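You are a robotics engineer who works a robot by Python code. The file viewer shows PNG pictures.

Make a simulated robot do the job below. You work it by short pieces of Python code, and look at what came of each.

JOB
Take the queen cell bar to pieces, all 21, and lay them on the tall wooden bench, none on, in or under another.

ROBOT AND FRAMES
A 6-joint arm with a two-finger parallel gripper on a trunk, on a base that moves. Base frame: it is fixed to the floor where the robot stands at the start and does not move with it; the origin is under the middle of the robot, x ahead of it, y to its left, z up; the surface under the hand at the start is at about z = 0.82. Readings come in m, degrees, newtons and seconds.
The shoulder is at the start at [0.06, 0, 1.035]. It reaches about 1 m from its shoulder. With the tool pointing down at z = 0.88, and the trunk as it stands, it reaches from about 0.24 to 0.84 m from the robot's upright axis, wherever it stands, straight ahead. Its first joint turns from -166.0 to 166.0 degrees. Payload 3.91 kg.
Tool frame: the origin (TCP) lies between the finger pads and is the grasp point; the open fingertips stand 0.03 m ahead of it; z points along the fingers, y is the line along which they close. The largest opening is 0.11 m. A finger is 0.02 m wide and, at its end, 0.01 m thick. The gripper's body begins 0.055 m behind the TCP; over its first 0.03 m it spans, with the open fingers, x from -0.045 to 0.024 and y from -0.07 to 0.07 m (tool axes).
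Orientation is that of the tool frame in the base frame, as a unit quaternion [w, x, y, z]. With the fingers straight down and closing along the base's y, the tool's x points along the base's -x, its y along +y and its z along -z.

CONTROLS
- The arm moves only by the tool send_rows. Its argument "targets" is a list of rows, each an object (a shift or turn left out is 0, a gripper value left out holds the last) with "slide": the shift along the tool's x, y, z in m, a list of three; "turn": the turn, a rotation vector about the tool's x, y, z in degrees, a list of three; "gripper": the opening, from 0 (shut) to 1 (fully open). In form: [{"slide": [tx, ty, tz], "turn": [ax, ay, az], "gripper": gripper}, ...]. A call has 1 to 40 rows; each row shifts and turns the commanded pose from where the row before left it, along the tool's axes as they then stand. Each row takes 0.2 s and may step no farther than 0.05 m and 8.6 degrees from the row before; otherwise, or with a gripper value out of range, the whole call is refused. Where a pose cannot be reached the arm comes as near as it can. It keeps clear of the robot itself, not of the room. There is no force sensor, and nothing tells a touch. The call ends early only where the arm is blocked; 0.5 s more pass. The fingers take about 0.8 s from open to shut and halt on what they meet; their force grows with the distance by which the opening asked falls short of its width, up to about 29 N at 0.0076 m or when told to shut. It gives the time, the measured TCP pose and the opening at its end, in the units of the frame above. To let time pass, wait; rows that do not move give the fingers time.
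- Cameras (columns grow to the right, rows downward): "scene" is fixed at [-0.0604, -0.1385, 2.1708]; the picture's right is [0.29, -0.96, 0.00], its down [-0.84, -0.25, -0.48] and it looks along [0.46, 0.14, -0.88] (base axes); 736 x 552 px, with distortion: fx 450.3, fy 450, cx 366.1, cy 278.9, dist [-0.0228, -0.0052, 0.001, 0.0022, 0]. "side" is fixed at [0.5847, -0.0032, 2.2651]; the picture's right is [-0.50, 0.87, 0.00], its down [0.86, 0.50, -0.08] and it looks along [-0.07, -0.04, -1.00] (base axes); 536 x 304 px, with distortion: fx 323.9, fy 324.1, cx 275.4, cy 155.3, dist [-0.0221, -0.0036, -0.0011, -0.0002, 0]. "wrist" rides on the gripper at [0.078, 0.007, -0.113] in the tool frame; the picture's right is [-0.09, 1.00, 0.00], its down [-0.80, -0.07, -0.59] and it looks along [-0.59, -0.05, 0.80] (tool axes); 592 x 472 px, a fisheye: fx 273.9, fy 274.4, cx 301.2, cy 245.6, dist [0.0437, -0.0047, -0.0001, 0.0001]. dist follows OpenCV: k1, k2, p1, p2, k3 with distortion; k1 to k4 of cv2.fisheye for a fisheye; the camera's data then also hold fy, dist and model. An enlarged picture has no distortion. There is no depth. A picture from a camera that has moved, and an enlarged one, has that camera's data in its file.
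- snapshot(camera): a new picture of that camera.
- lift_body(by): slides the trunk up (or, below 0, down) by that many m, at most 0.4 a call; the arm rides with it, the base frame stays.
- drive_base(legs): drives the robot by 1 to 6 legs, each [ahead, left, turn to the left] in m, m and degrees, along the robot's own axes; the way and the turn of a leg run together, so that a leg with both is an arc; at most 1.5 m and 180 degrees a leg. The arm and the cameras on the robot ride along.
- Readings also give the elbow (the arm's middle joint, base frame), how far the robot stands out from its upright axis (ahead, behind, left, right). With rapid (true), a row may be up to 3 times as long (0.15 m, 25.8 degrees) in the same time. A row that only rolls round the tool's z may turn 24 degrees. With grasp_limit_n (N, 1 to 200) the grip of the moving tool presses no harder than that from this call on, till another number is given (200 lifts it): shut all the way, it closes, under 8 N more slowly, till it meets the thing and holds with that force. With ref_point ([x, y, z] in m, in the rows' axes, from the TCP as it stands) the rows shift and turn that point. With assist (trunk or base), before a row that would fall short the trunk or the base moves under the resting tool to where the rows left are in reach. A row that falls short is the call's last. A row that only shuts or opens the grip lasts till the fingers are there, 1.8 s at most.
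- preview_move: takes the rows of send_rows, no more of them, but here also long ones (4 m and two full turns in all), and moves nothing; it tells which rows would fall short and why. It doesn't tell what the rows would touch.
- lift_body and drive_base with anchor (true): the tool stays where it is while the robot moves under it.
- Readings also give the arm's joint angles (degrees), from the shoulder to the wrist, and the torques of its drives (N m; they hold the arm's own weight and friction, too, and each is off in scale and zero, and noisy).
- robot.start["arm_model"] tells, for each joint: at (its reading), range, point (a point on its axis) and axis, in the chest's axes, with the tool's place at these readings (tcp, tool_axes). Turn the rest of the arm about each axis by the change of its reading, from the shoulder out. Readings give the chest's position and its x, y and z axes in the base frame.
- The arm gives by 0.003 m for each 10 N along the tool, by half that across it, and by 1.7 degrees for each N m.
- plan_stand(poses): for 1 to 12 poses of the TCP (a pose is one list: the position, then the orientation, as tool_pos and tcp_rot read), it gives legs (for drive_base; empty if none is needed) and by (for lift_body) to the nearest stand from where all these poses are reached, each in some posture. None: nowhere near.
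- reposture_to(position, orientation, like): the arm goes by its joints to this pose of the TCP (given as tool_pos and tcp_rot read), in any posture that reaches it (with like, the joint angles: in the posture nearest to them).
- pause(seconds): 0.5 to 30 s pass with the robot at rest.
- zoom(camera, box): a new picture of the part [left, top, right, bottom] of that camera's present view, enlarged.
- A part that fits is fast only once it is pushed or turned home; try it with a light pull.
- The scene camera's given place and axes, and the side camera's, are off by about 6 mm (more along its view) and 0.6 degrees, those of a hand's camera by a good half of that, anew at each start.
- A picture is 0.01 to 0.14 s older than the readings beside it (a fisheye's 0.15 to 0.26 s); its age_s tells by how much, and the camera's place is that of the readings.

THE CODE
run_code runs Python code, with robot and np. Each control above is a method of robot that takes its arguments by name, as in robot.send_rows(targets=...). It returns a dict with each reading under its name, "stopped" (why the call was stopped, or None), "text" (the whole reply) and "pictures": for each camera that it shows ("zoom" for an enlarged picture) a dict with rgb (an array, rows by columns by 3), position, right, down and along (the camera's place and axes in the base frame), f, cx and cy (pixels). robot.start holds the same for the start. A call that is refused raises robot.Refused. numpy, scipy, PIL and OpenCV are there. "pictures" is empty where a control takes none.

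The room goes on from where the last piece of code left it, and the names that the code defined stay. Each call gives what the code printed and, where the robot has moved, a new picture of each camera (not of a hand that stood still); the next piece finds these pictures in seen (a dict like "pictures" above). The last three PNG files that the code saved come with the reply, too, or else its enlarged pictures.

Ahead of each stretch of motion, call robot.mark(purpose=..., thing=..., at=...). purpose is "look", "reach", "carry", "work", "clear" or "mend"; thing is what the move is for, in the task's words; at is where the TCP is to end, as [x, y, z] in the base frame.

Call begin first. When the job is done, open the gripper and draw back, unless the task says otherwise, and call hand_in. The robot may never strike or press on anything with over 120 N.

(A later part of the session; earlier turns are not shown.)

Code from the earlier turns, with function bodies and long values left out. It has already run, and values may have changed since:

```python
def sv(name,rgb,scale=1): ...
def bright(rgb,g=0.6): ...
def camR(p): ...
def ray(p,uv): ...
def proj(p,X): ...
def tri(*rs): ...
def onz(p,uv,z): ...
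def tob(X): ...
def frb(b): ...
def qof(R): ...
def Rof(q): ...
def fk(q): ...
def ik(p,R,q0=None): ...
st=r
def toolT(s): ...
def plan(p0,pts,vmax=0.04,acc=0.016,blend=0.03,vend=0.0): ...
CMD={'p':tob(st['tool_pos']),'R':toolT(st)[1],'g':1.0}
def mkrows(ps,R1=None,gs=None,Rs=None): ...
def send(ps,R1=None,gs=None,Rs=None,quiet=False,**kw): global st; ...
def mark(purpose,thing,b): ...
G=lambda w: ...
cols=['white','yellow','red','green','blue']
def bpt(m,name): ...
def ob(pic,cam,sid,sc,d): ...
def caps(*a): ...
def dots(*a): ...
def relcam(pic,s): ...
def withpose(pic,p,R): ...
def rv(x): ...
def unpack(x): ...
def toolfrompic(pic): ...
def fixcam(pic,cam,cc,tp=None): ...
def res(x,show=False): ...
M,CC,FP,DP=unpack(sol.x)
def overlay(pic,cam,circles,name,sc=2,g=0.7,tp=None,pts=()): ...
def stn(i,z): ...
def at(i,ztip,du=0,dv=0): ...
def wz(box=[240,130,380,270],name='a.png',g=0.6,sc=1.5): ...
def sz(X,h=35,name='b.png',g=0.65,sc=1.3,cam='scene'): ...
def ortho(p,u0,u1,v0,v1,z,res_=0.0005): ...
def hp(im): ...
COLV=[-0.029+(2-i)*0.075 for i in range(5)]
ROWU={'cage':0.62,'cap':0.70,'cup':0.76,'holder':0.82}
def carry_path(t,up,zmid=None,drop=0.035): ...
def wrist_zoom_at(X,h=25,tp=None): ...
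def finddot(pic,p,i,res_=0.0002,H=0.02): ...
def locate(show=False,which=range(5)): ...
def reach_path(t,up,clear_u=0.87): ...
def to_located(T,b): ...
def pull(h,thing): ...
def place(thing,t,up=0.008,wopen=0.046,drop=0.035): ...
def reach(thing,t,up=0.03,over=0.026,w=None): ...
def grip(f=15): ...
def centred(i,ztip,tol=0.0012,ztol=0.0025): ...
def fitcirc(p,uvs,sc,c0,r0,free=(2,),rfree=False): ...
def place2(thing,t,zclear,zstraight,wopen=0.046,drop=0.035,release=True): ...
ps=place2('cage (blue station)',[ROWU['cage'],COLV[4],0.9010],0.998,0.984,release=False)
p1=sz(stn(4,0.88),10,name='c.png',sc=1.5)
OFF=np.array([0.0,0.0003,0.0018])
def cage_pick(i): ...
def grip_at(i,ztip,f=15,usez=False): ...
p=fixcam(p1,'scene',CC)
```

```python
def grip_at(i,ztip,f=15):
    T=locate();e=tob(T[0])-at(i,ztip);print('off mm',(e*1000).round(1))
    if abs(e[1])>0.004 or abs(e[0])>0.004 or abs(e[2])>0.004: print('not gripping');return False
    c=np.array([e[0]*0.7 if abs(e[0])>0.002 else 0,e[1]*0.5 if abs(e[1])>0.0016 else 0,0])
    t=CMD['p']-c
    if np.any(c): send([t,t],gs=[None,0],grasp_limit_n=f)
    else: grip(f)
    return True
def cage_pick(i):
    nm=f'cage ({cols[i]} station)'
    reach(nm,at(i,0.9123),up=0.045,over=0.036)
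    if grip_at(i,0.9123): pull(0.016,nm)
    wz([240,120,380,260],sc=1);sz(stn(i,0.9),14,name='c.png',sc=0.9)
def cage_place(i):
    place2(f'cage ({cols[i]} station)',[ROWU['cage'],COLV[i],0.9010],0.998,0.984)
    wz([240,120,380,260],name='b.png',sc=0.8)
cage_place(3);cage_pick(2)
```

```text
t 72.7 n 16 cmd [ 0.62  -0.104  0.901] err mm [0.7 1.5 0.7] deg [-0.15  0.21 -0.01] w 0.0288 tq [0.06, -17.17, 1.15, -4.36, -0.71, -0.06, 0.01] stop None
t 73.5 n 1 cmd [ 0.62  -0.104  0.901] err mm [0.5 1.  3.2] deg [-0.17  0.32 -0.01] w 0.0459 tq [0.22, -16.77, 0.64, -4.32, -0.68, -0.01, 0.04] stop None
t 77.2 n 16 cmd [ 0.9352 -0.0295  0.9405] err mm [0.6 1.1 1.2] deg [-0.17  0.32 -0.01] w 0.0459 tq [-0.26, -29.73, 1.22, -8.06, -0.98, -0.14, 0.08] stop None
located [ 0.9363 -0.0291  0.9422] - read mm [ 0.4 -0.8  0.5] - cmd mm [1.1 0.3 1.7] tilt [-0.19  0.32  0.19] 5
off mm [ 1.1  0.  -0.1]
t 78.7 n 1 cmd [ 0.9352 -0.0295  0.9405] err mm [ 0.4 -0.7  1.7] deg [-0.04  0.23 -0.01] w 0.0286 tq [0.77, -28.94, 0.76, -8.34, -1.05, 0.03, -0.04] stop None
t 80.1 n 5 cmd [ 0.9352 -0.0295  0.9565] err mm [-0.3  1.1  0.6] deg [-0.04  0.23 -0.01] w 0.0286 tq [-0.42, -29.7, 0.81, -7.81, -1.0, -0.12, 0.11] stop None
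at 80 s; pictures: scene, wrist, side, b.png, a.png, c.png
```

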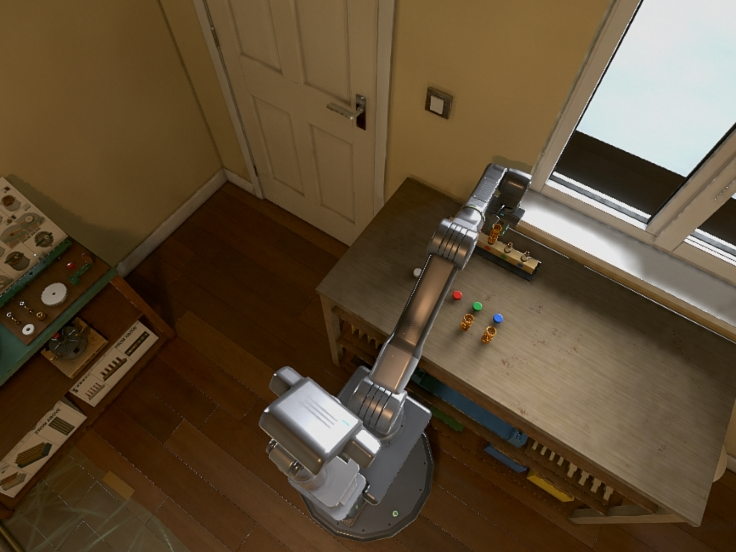

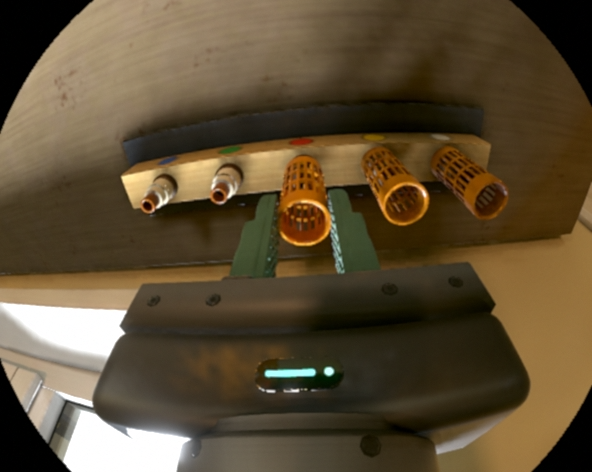

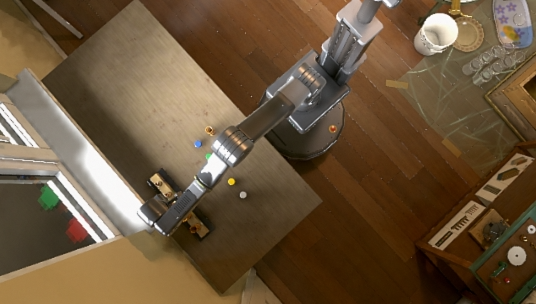

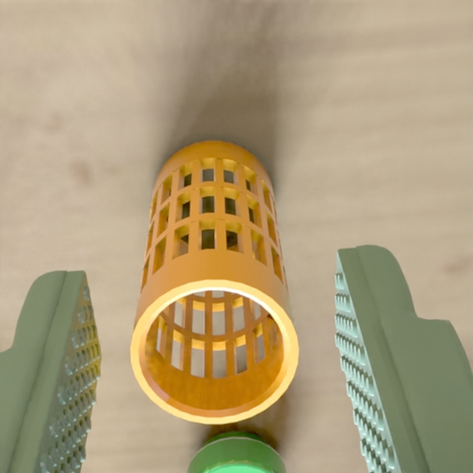

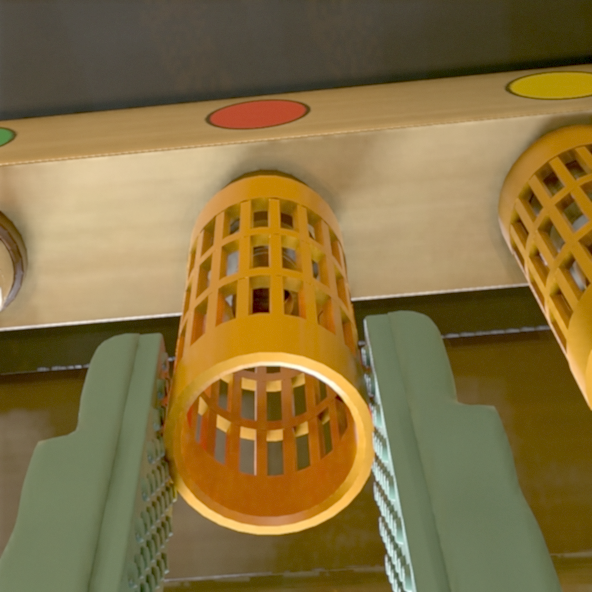

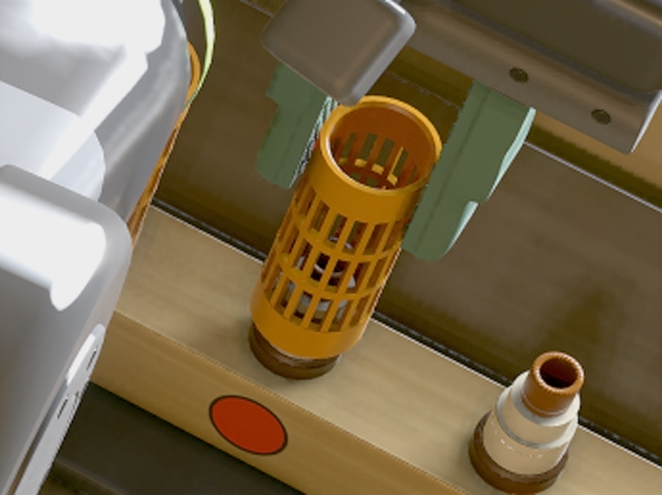

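```python
p=sz(stn(2,0.885),8,name='a.png',sc=1.2)
overlay(p,'scene',[(stn(2,0.8975),0.0066,'cyan'),(stn(2,0.8864),0.0086,'red'),(stn(3,0.8975),0.0066,'cyan')],'a.png',sc=1.5)
p=wz([275,150,335,210],name='b.png')
```

```text
at 80 s; pictures: a.png, b.png
```

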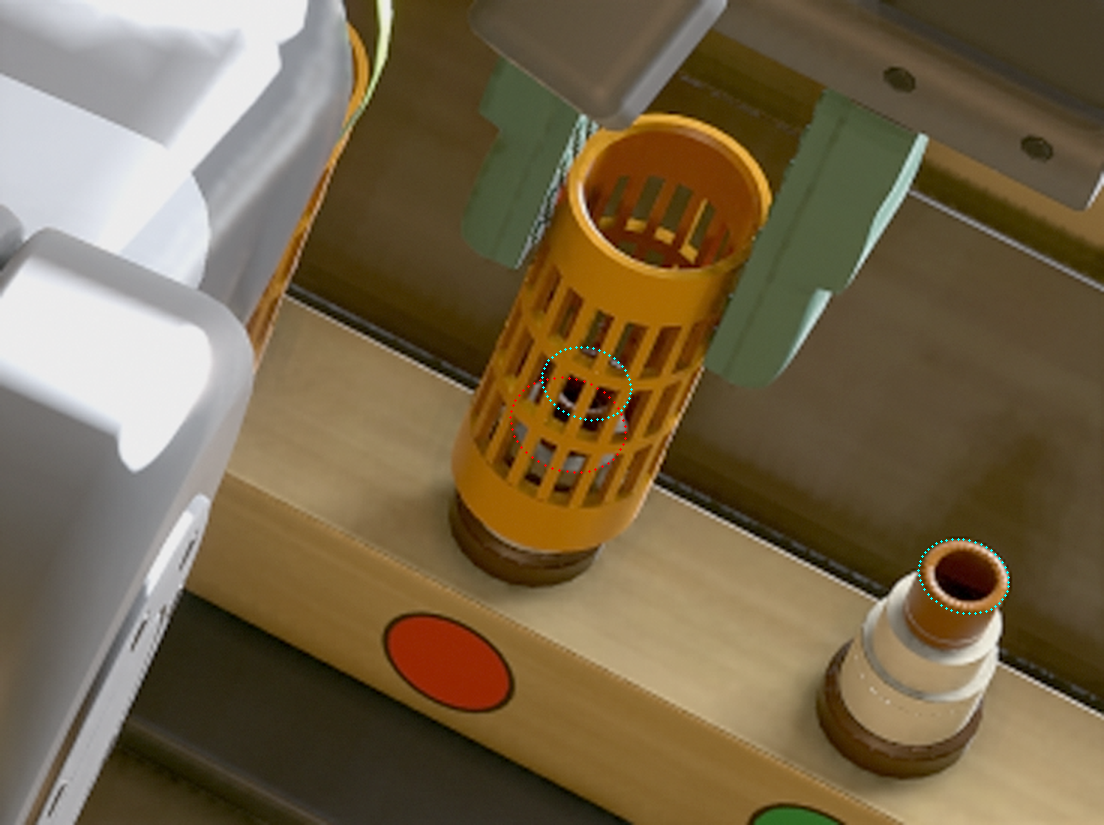

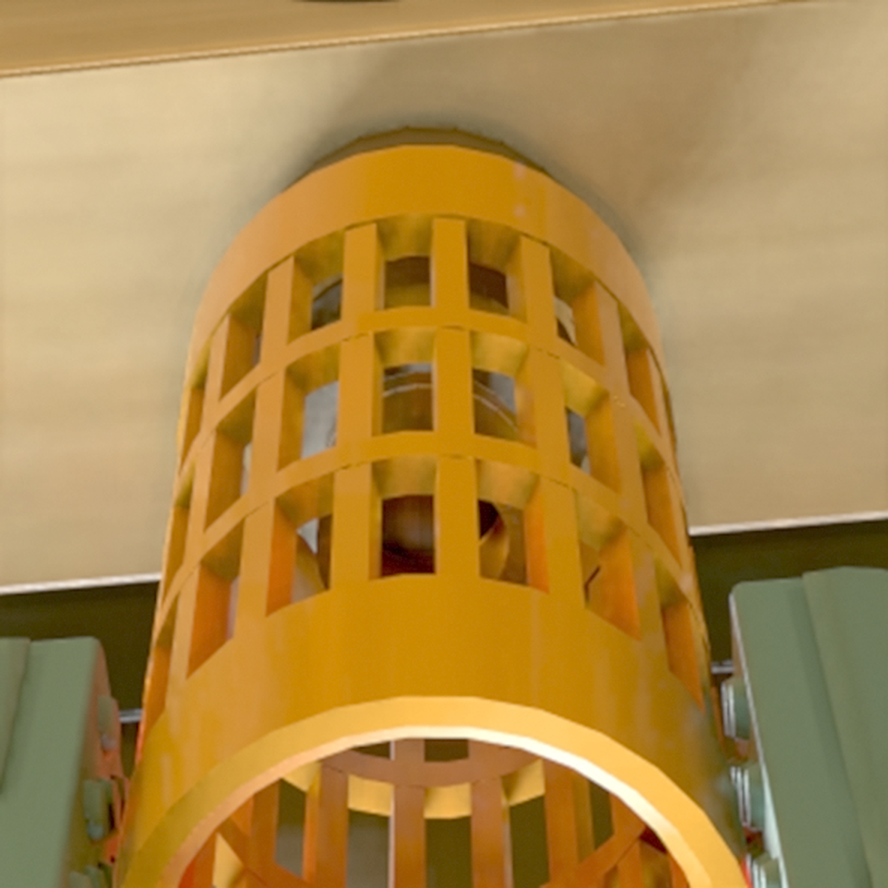

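```python
def cage_pick(i):
    nm=f'cage ({cols[i]} station)'
    reach(nm,at(i,0.9123),up=0.045,over=0.036)
    if grip_at(i,0.9123): pull(0.022,nm)
    wz([240,120,380,260],sc=1);p=sz(stn(i,0.9),14,name='c.png',sc=0.9)
    overlay(p,'scene',[(stn(i,0.8975),0.0066,'cyan')],'c.png',sc=1)
cage_place(2);cage_pick(1)
```

```text
t 83.6 n 16 cmd [ 0.62  -0.029  0.901] err mm [-0.5 -0.5  1.7] deg [ 0.08  0.24 -0.01] w 0.0286 tq [0.32, -16.17, 0.78, -4.09, -0.71, -0.12, 0.01] stop None
t 84.2 n 1 cmd [ 0.62  -0.029  0.901] err mm [-0.2  0.2  1.4] deg [-0.04  0.23 -0.01] w 0.0459 tq [0.46, -16.69, 0.89, -4.74, -0.55, 0.02, -0.01] stop None
t 87.8 n 16 cmd [0.935  0.0324 0.9405] err mm [-0.1  2.7  2.4] deg [-0.04  0.23 -0.01] w 0.0459 tq [0.21, -29.36, 0.82, -7.6, -0.97, -0.07, 0.06] stop None
located [0.935  0.0333 0.9434] - read mm [ 0.1 -1.7  0.5] - cmd mm [0.  0.9 2.9] tilt [-0.06  0.23  0.19] 5
off mm [0.  0.6 1.1]
t 88.9 n 1 cmd [0.935  0.0324 0.9405] err mm [-0.2  2.4  2.7] deg [0.1  0.13 0.11] w 0.0293 tq [-0.69, -29.09, 0.85, -8.21, -0.9, 0.02, 0.04] stop None
t 90.4 n 6 cmd [0.935  0.0324 0.9625] err mm [-0.5  1.7  0.7] deg [-0.04  0.23  0.11] w 0.0288 tq [0.02, -29.09, 0.84, -8.26, -1.01, 0.01, 0.07] stop None
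at 90 s; pictures: scene, wrist, side, b.png, a.png, c.png
```

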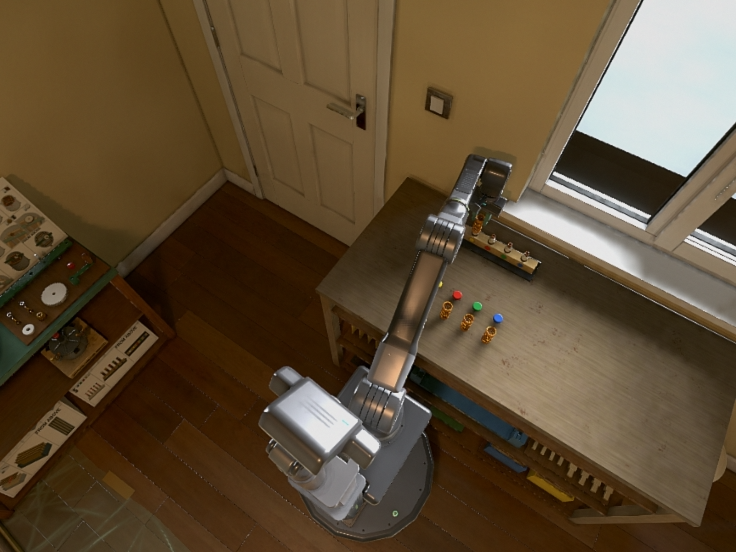

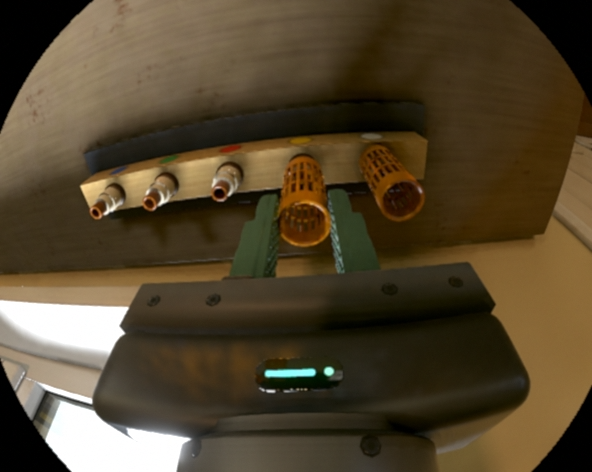

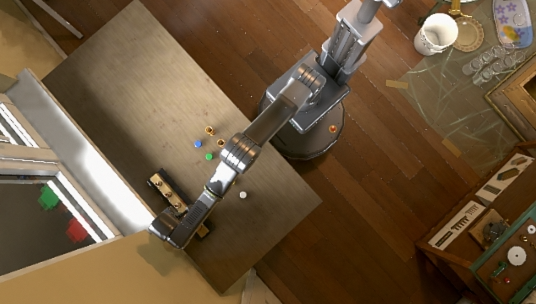

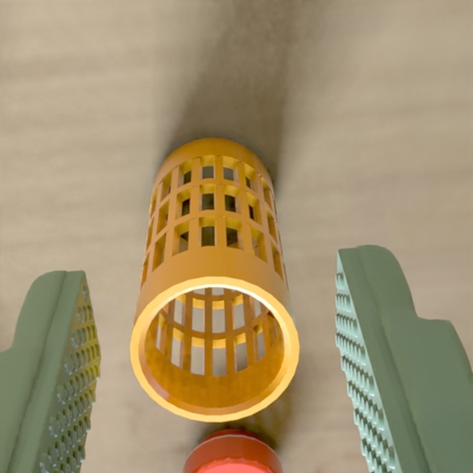

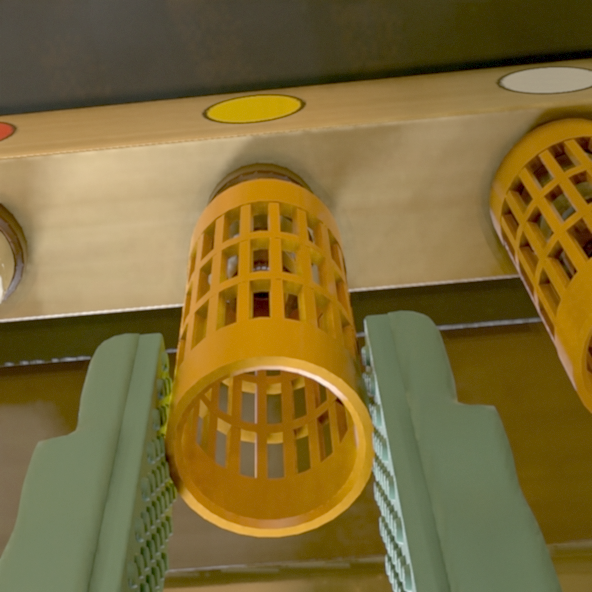

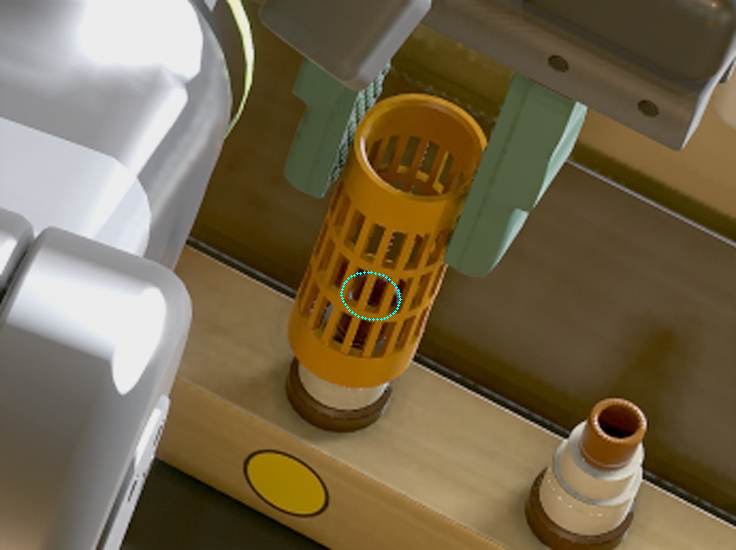

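```python
cage_place(1);cage_pick(0)
```

```text
t 93.8 n 15 cmd [0.62  0.046 0.901] err mm [-0.2  3.9  2. ] deg [-0.04  0.23  0.11] w 0.0288 tq [0.86, -16.82, 1.1, -4.63, -0.71, 0.04, -0.06] stop None
t 94.7 n 1 cmd [0.62  0.046 0.901] err mm [-0.1  3.7  2.5] deg [-0.04  0.23  0.11] w 0.0458 tq [0.15, -16.74, 0.66, -4.31, -0.65, -0.03, 0.04] stop None
t 98.0 n 15 cmd [0.9347 0.0942 0.9405] err mm [-0.1  1.8  1.2] deg [-0.05  0.34  0.11] w 0.0458 tq [0.65, -30.09, 0.98, -8.04, -0.94, -0.09, 0.05] stop None
located [0.9349 0.0961 0.9455] - read mm [0.3 0.1 3.8] - cmd mm [0.2 2.  5. ] tilt [-0.1   0.34  0.18] 5
off mm [0.2 1.7 3.2]
t 99.8 n 2 cmd [0.9347 0.0934 0.9405] err mm [0.6 2.2 2. ] deg [-0.    0.    0.11] w 0.0285 tq [0.8, -29.6, 0.53, -8.39, -0.91, -0.01, -0.03] stop None
t 101.4 n 6 cmd [0.9347 0.0934 0.9625] err mm [0.9 3.6 1.2] deg [ 0.02 -0.11  0.11] w 0.0285 tq [0.69, -29.75, 1.03, -8.0, -0.97, -0.12, -0.02] stop None
at 101 s; pictures: scene, wrist, side, b.png, a.png, c.png
```

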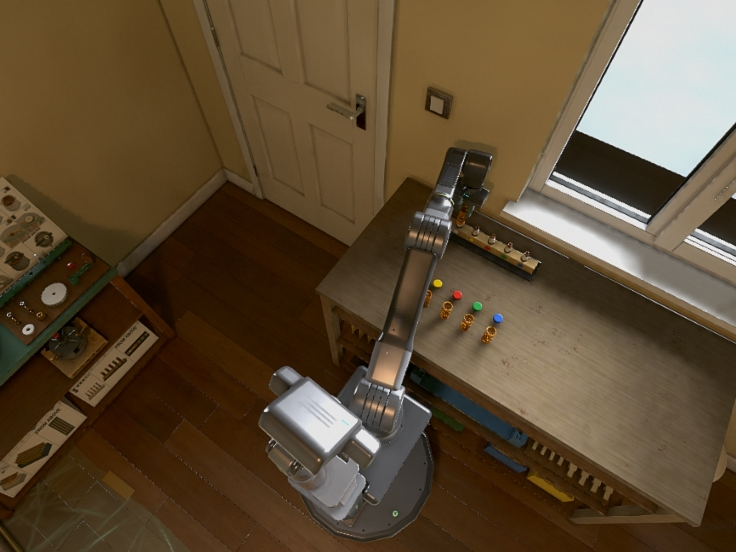

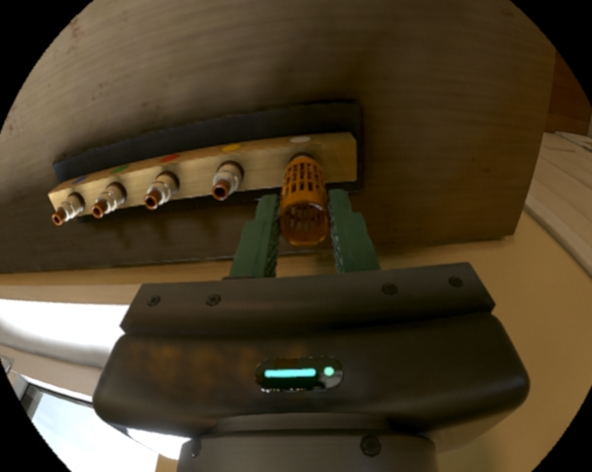

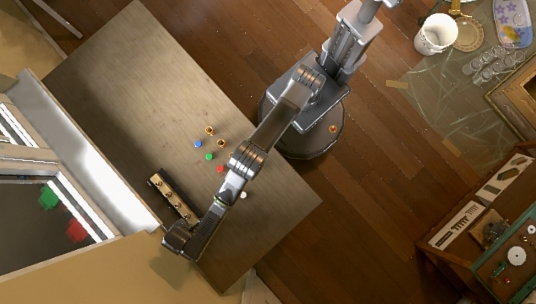

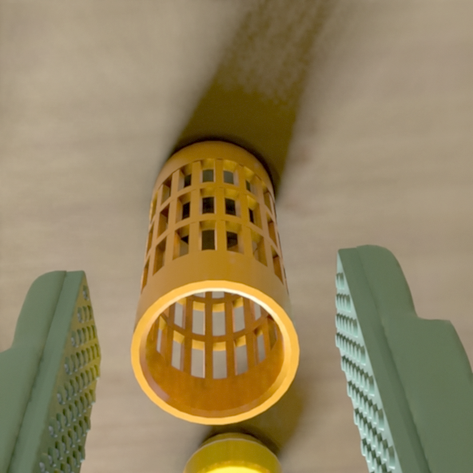

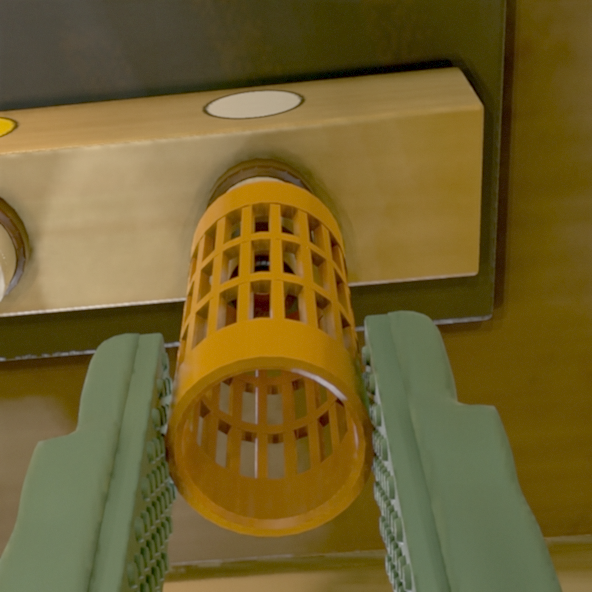

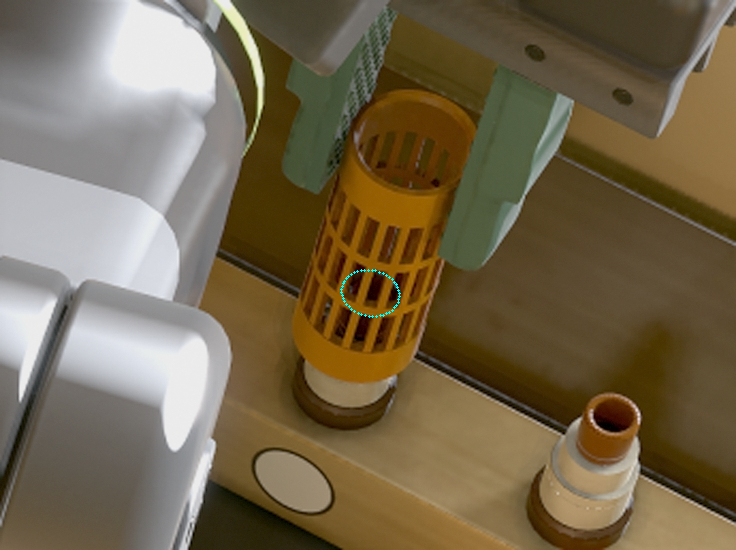

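```python
cage_place(0)
p1=sz(stn(2,0.88),24,name='a.png',sc=1.6)
cir=[(stn(i,z),r_,c) for i in range(5) for z,r_,c in((0.8975,0.0066,'cyan'),(0.8864,0.0086,'red'),(0.8663,0.0101,'blue'))]
overlay(p1,'scene',cir,'a.png',sc=1.8,pts=[bpt(M,('dot',i)) for i in range(5)])
p2=sz(stn(2,0.88),26,name='c.png',cam='side',sc=2)
overlay(p2,'side',cir[::3],'c.png',sc=2.5)
```

```text
t 104.6 n 15 cmd [0.62  0.121 0.901] err mm [-2.4  3.6  1. ] deg [-0.28  0.3  -0.01] w 0.0285 tq [-0.64, -15.0, 0.95, -3.76, -0.43, -0.12, 0.02] stop None
t 106.0 n 1 cmd [0.62  0.121 0.901] err mm [-1.4  1.1 -0.4] deg [-0.28  0.3  -0.01] w 0.0459 tq [0.47, -17.1, 0.61, -4.65, -0.59, -0.11, -0.03] stop None
at 106 s; pictures: scene, wrist, side, b.png, a.png, c.png
```

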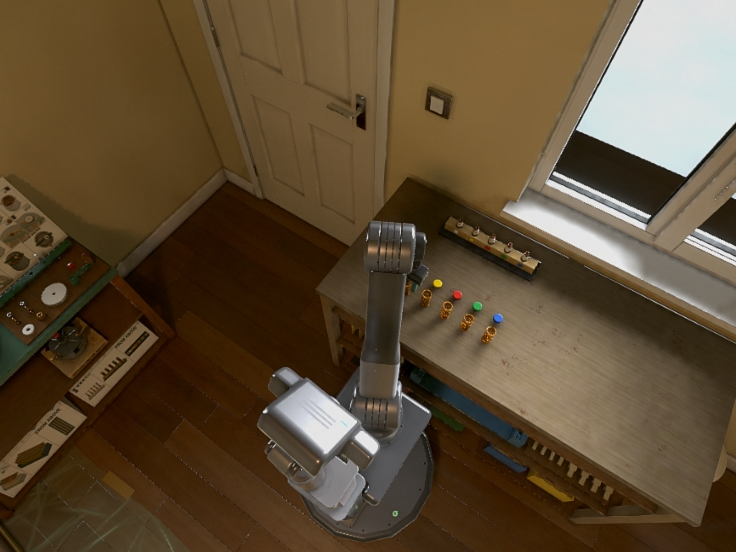

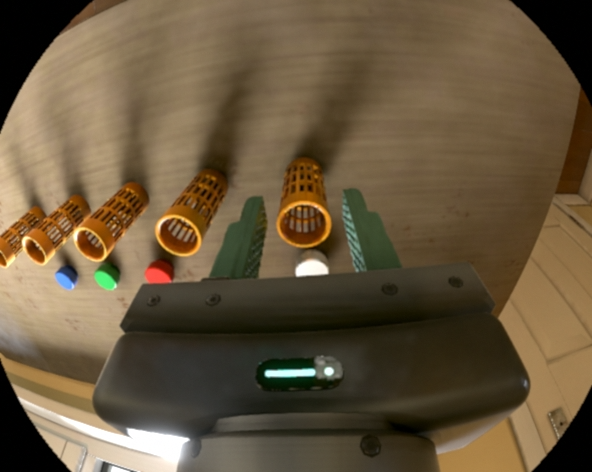

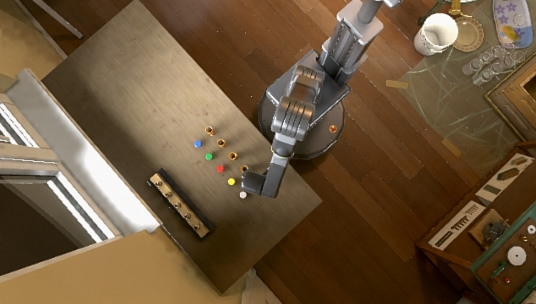

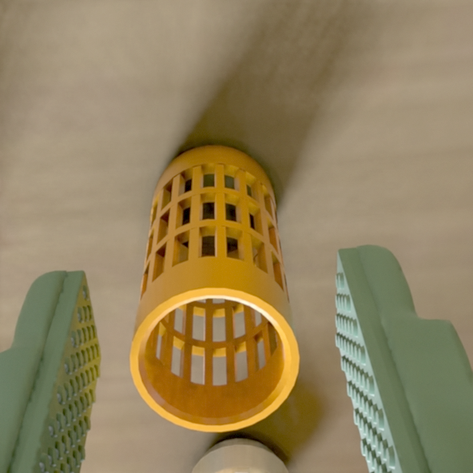

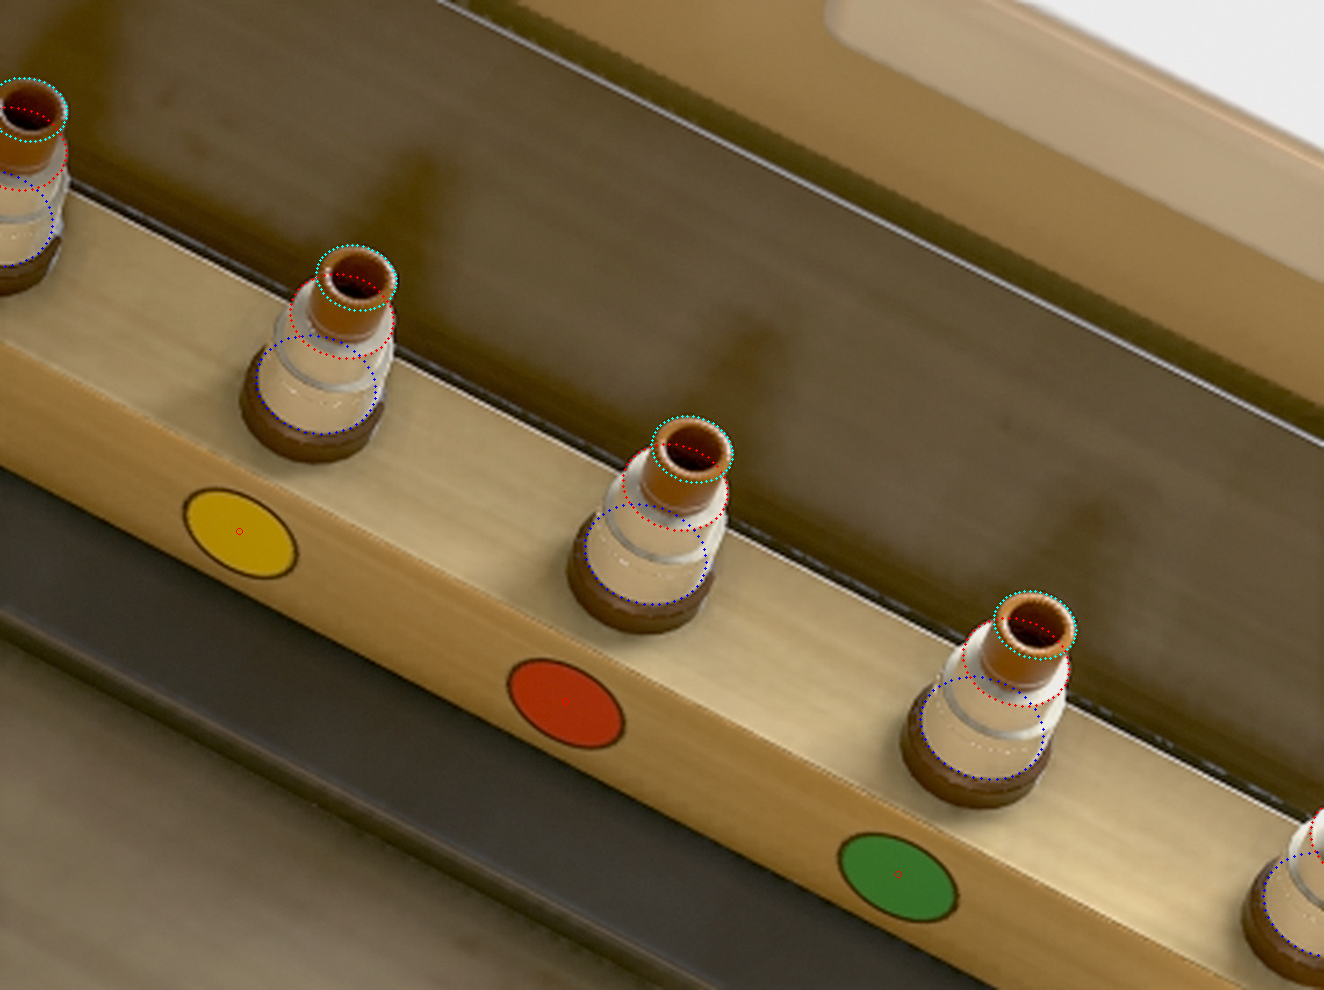

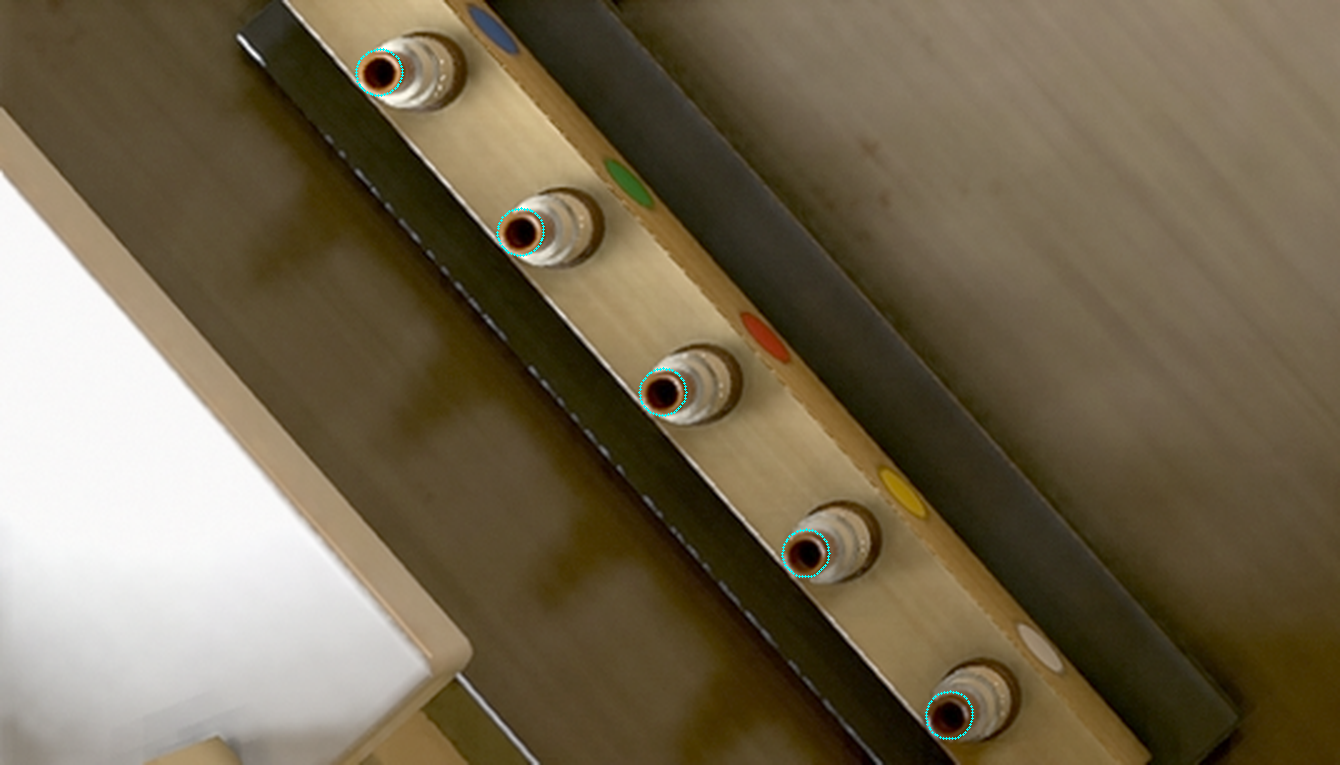

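```python
def reach(thing,t,up=0.03,over=0.026,w=None,wfrom=5,cu=0.875):
    t=np.array(t,float);mark('reach',thing,t);t=t-OFF;p=CMD['p']
    f=(cu-p[0])/(t[0]-p[0])
    pts=[p+[0,0,up],np.array([cu,p[1]+(t[1]-p[1])*min(1,f*1.15),t[2]+over]),t+[0,0,over],t]
    ps=plan(p,pts,blend=[0.02,0.05,0.016])
    gs=None
    if w is not None: gs=[None]*wfrom+[G(w)]*(len(ps)-wfrom)
    send(ps,gs=gs);return ps
OFF=np.array([0.0,0.0015,0.0013])
reach('cell cup (white station)',at(0,0.8895),up=0.05,over=0.03,w=0.030)
T=locate();pw=wz([255,150,355,250]);psn=sz(stn(0,0.89),10)
def cup_in_tool(pic):
    p=fixcam(pic,'wrist',CC,(np.zeros(3),np.eye(3)));return p
tips=lambda T,w:[T[0]+T[1]@np.array([x*0.0096,y*(w/2+0.0008),0.03]) for x in(-1,1) for y in(-1,1)]
overlay(psn,'scene',[(stn(0,0.8975),0.0066,'cyan')],'b.png',sc=1.5,pts=tips(toolT(st),st['grip_width']))
overlay(pw,'wrist',[(stn(0,0.8975),0.0066,'cyan'),(stn(0,0.8864),0.0086,'red')],'a.png',sc=1.5,tp=T,g=0.6)
```

```text
t 109.3 n 15 cmd [0.9347 0.093  0.9182] err mm [-1.2  0.6  0.6] deg [0.19 0.26 0.11] w 0.0307 tq [0.58, -30.78, 0.89, -7.75, -0.97, -0.09, -0.02] stop None
located [0.9341 0.0936 0.9213] - read mm [0.6 0.  2.5] - cmd mm [-0.6  0.6  3.1] tilt [0.09 0.25 0.16] 5
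at 109 s; pictures: scene, wrist, side, b.png, a.png
```

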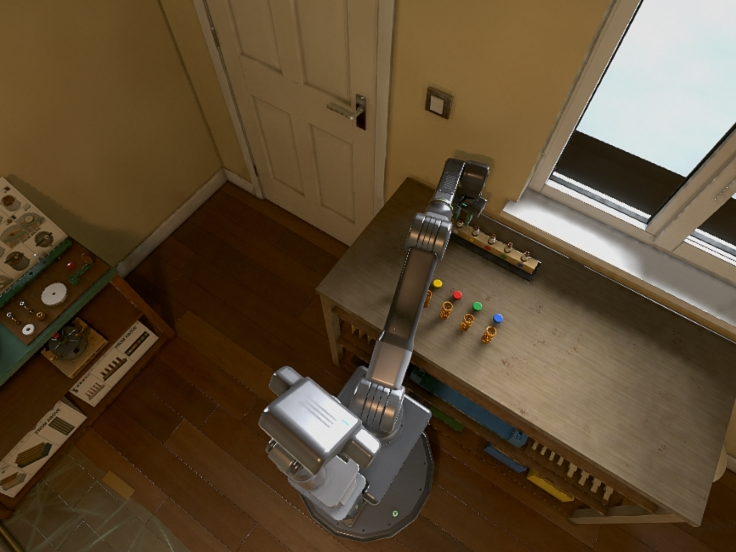

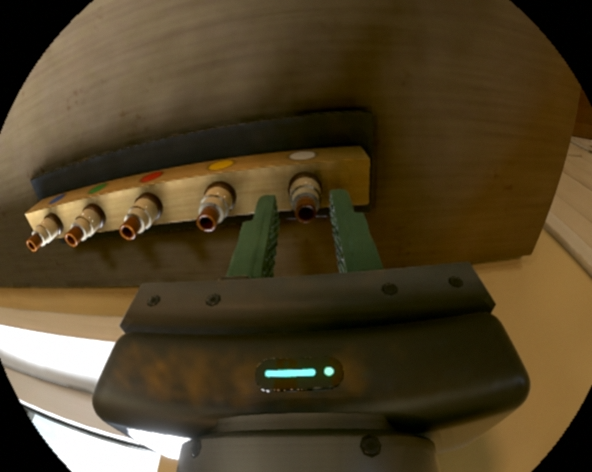

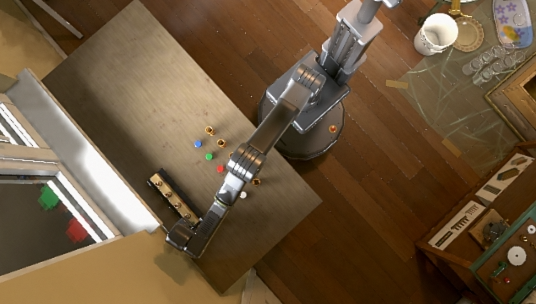

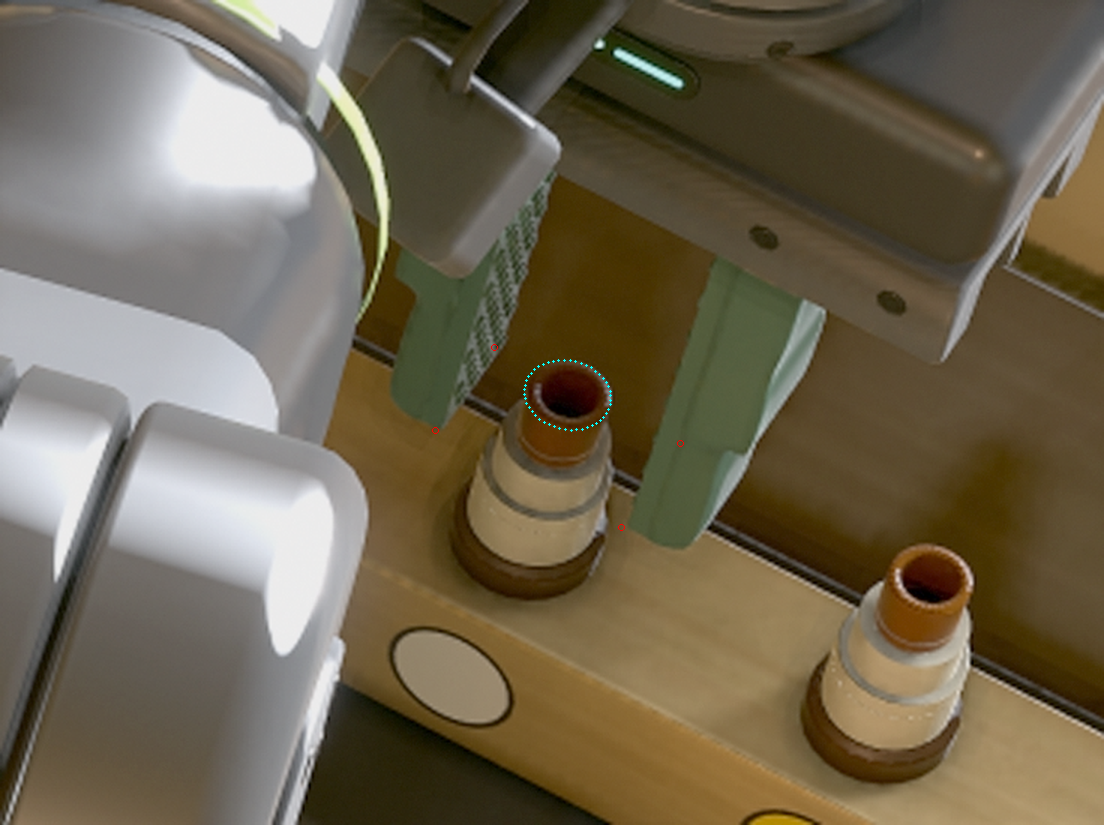

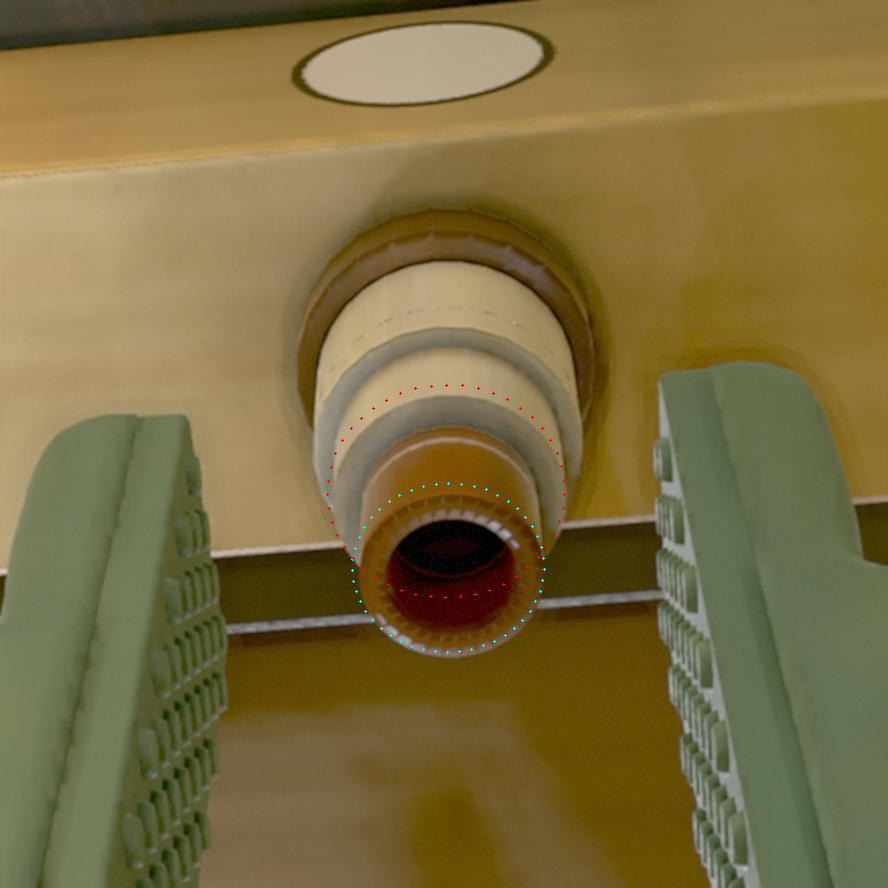

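```python
t=CMD['p']+[0,0.0006,0];send([t,t],gs=[None,0],grasp_limit_n=12)
pg=wz([255,150,355,250],name='c.png',sc=1)
pull(0.018,'cell cup (white station)')
pw=wz([255,150,355,250]);psn=sz(stn(0,0.895),10,sc=1.5)
```

```text
t 111.0 n 2 cmd [0.9347 0.0936 0.9182] err mm [-0.9  1.3  1.2] deg [-0.36  0.06  0.11] w 0.0126 tq [0.13, -29.73, 1.07, -7.83, -0.99, -0.11, 0.02] stop None
t 112.4 n 5 cmd [0.9347 0.0936 0.9362] err mm [0.4 1.9 1. ] deg [-0.34 -0.05  0.11] w 0.0126 tq [0.23, -28.95, 1.1, -8.4, -0.96, 0.02, -0.03] stop None
at 112 s; pictures: scene, wrist, side, c.png, a.png, b.png
```

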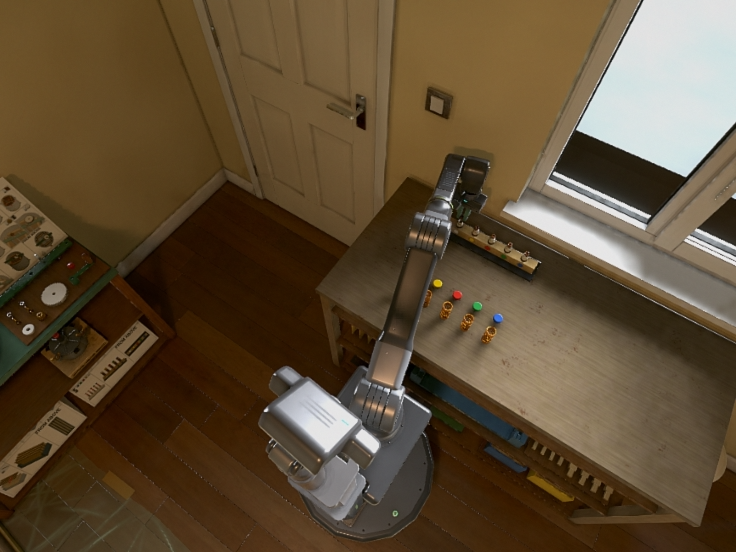

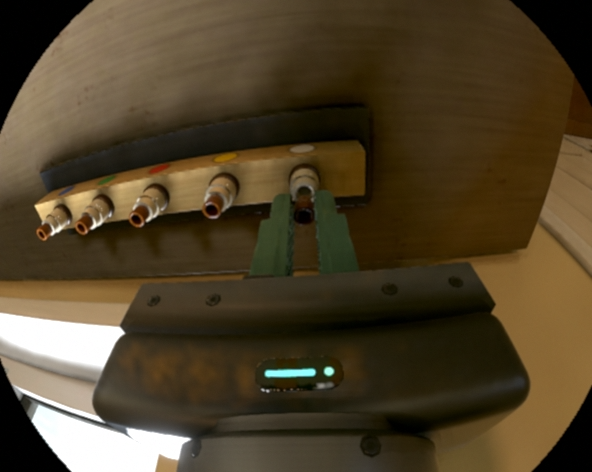

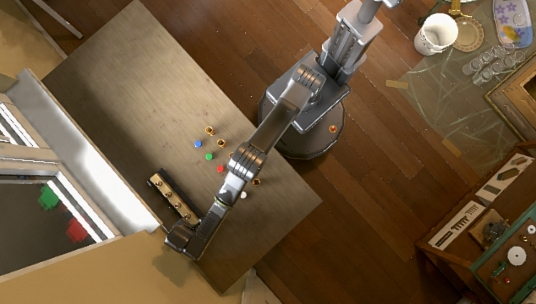

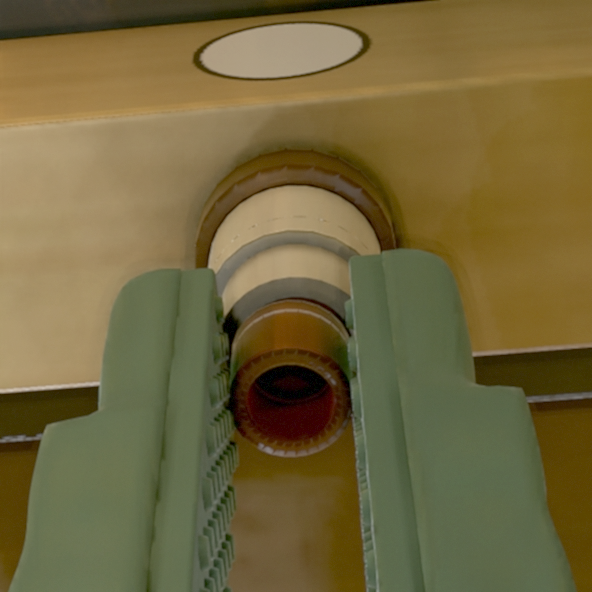

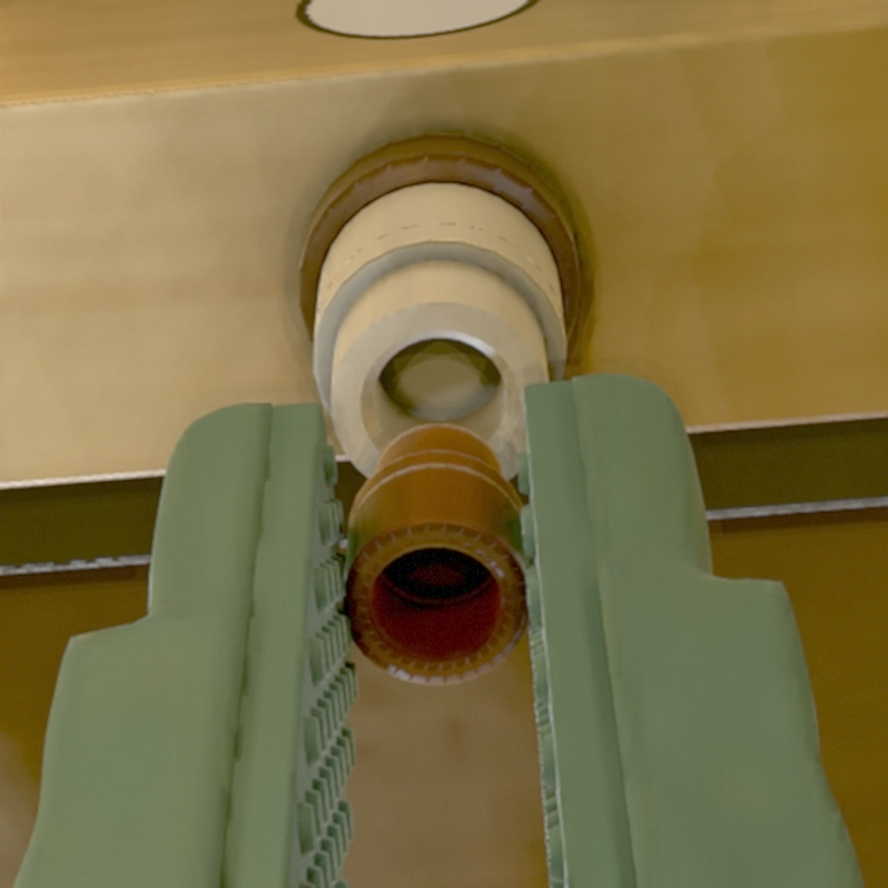

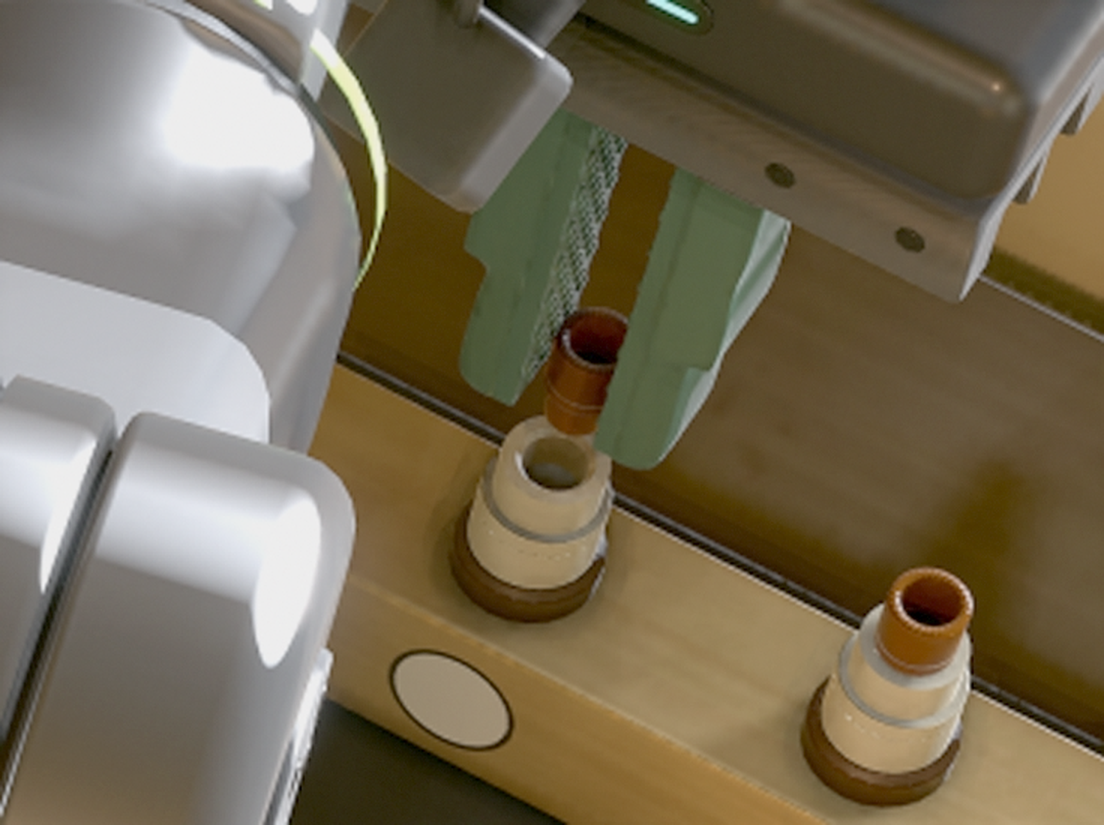

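```python
T=toolT(st)
p=fixcam(pw,'wrist',CC,T)
top=fitcirc(p,[(349,600),(527,600),(438,523),(440,683),(375,545),(503,545),(378,662),(502,660)],1.5,stn(0,0.9155),0.0063,free=(0,1,2));print(top,tob(T[0]))
c=frb(top[0][0])
print('stem bottom',fitcirc(p,[(438,424),(410,430),(470,431),(385,452),(495,452)],1.5,c-[0,0,0.018],0.0045,free=(2,),rfree=True))
print('stem bottom r=4.5',fitcirc(p,[(438,424),(410,430),(470,431),(385,452),(495,452)],1.5,c-[0,0,0.018],0.0045,free=(2,)))
print('hole',fitcirc(p,[(379,380),(501,378),(440,338),(440,421)],1.5,stn(0,0.8855),0.0045,free=(0,1),rfree=True))
p=fixcam(psn,'scene',CC)
top=fitcirc(p,[(555,337),(592,307),(597,368),(568,358),(620,313)],1.5,stn(0,0.9155),0.0063,free=(1,2));print(top)
c=frb(top[0][0])
print('stem bottom',fitcirc(p,[(546,412),(553,428),(572,436),(590,432)],1.5,c-[0,0,0.018],0.0045,free=(2,),rfree=True))
print('stem bottom r=4.5',fitcirc(p,[(546,412),(553,428),(572,436),(590,432)],1.5,c-[0,0,0.018],0.0045,free=(2,)))
```

```text
((array([0.938 , 0.0954, 0.9144]), 0.0063), array([-0.12, -0.18,  0.04,  0.1 ,  0.05,  0.08, -0.01,  0.04])) [0.9351 0.0955 0.9372]
stem bottom ((array([0.938 , 0.0954, 0.8964]), np.float64(0.004844429922716702)), array([-0.  , -0.02,  0.04, -0.14,  0.12]))
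stem bottom r=4.5 ((array([0.938 , 0.0954, 0.8955]), 0.0045), array([-0.08, -0.06,  0.03, -0.01,  0.28]))
hole ((array([0.9347, 0.0959, 0.8855]), np.float64(0.004138949099680339)), array([ 0.63,  0.63, -0.64, -0.62]))
((array([0.9347, 0.094 , 0.9182]), 0.0063), array([ 0.08, -0.54, -0.59, -0.17, -0.2 ]))
stem bottom ((array([0.9347, 0.094 , 0.8987]), np.float64(0.004059918856814679)), array([ 0.03,  0.07, -0.02, -0.08]))
stem bottom r=4.5 ((array([0.9347, 0.094 , 0.8994]), 0.0045), array([-0.25,  0.12,  0.1 , -0.17]))
at 112 s; pictures: none, as the robot has not moved
```

```python
place2('cell cup (white station)',[ROWU['cup'],COLV[0],0.8603],0.943,0.9365,drop=0.03,release=False)
pw0=wz([255,150,355,250],name='a.png',sc=1)
mark('clear','cell cup (white station)',CMD['p']+OFF);send([CMD['p']],gs=[G(0.030)])
pw=wz([255,150,355,250],name='b.png',sc=1);psn=sz(frb([0.76,COLV[0],0.83]),10,name='c.png',sc=1)
```

```text
t 114.6 n 10 cmd [0.76   0.121  0.8603] err mm [-0.7  1.2  0.6] deg [-0.36  0.06  0.11] w 0.0126 tq [0.79, -23.84, 0.71, -5.6, -0.74, -0.11, -0.01] stop None
t 115.4 n 1 cmd [0.76   0.121  0.8603] err mm [-0.8  1.1  0.8] deg [-0.32 -0.17 -0.01] w 0.0303 tq [0.15, -23.39, 1.03, -5.59, -0.77, 0.03, 0.0] stop None
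at 115 s; pictures: scene, wrist, side, a.png, b.png, c.png
```

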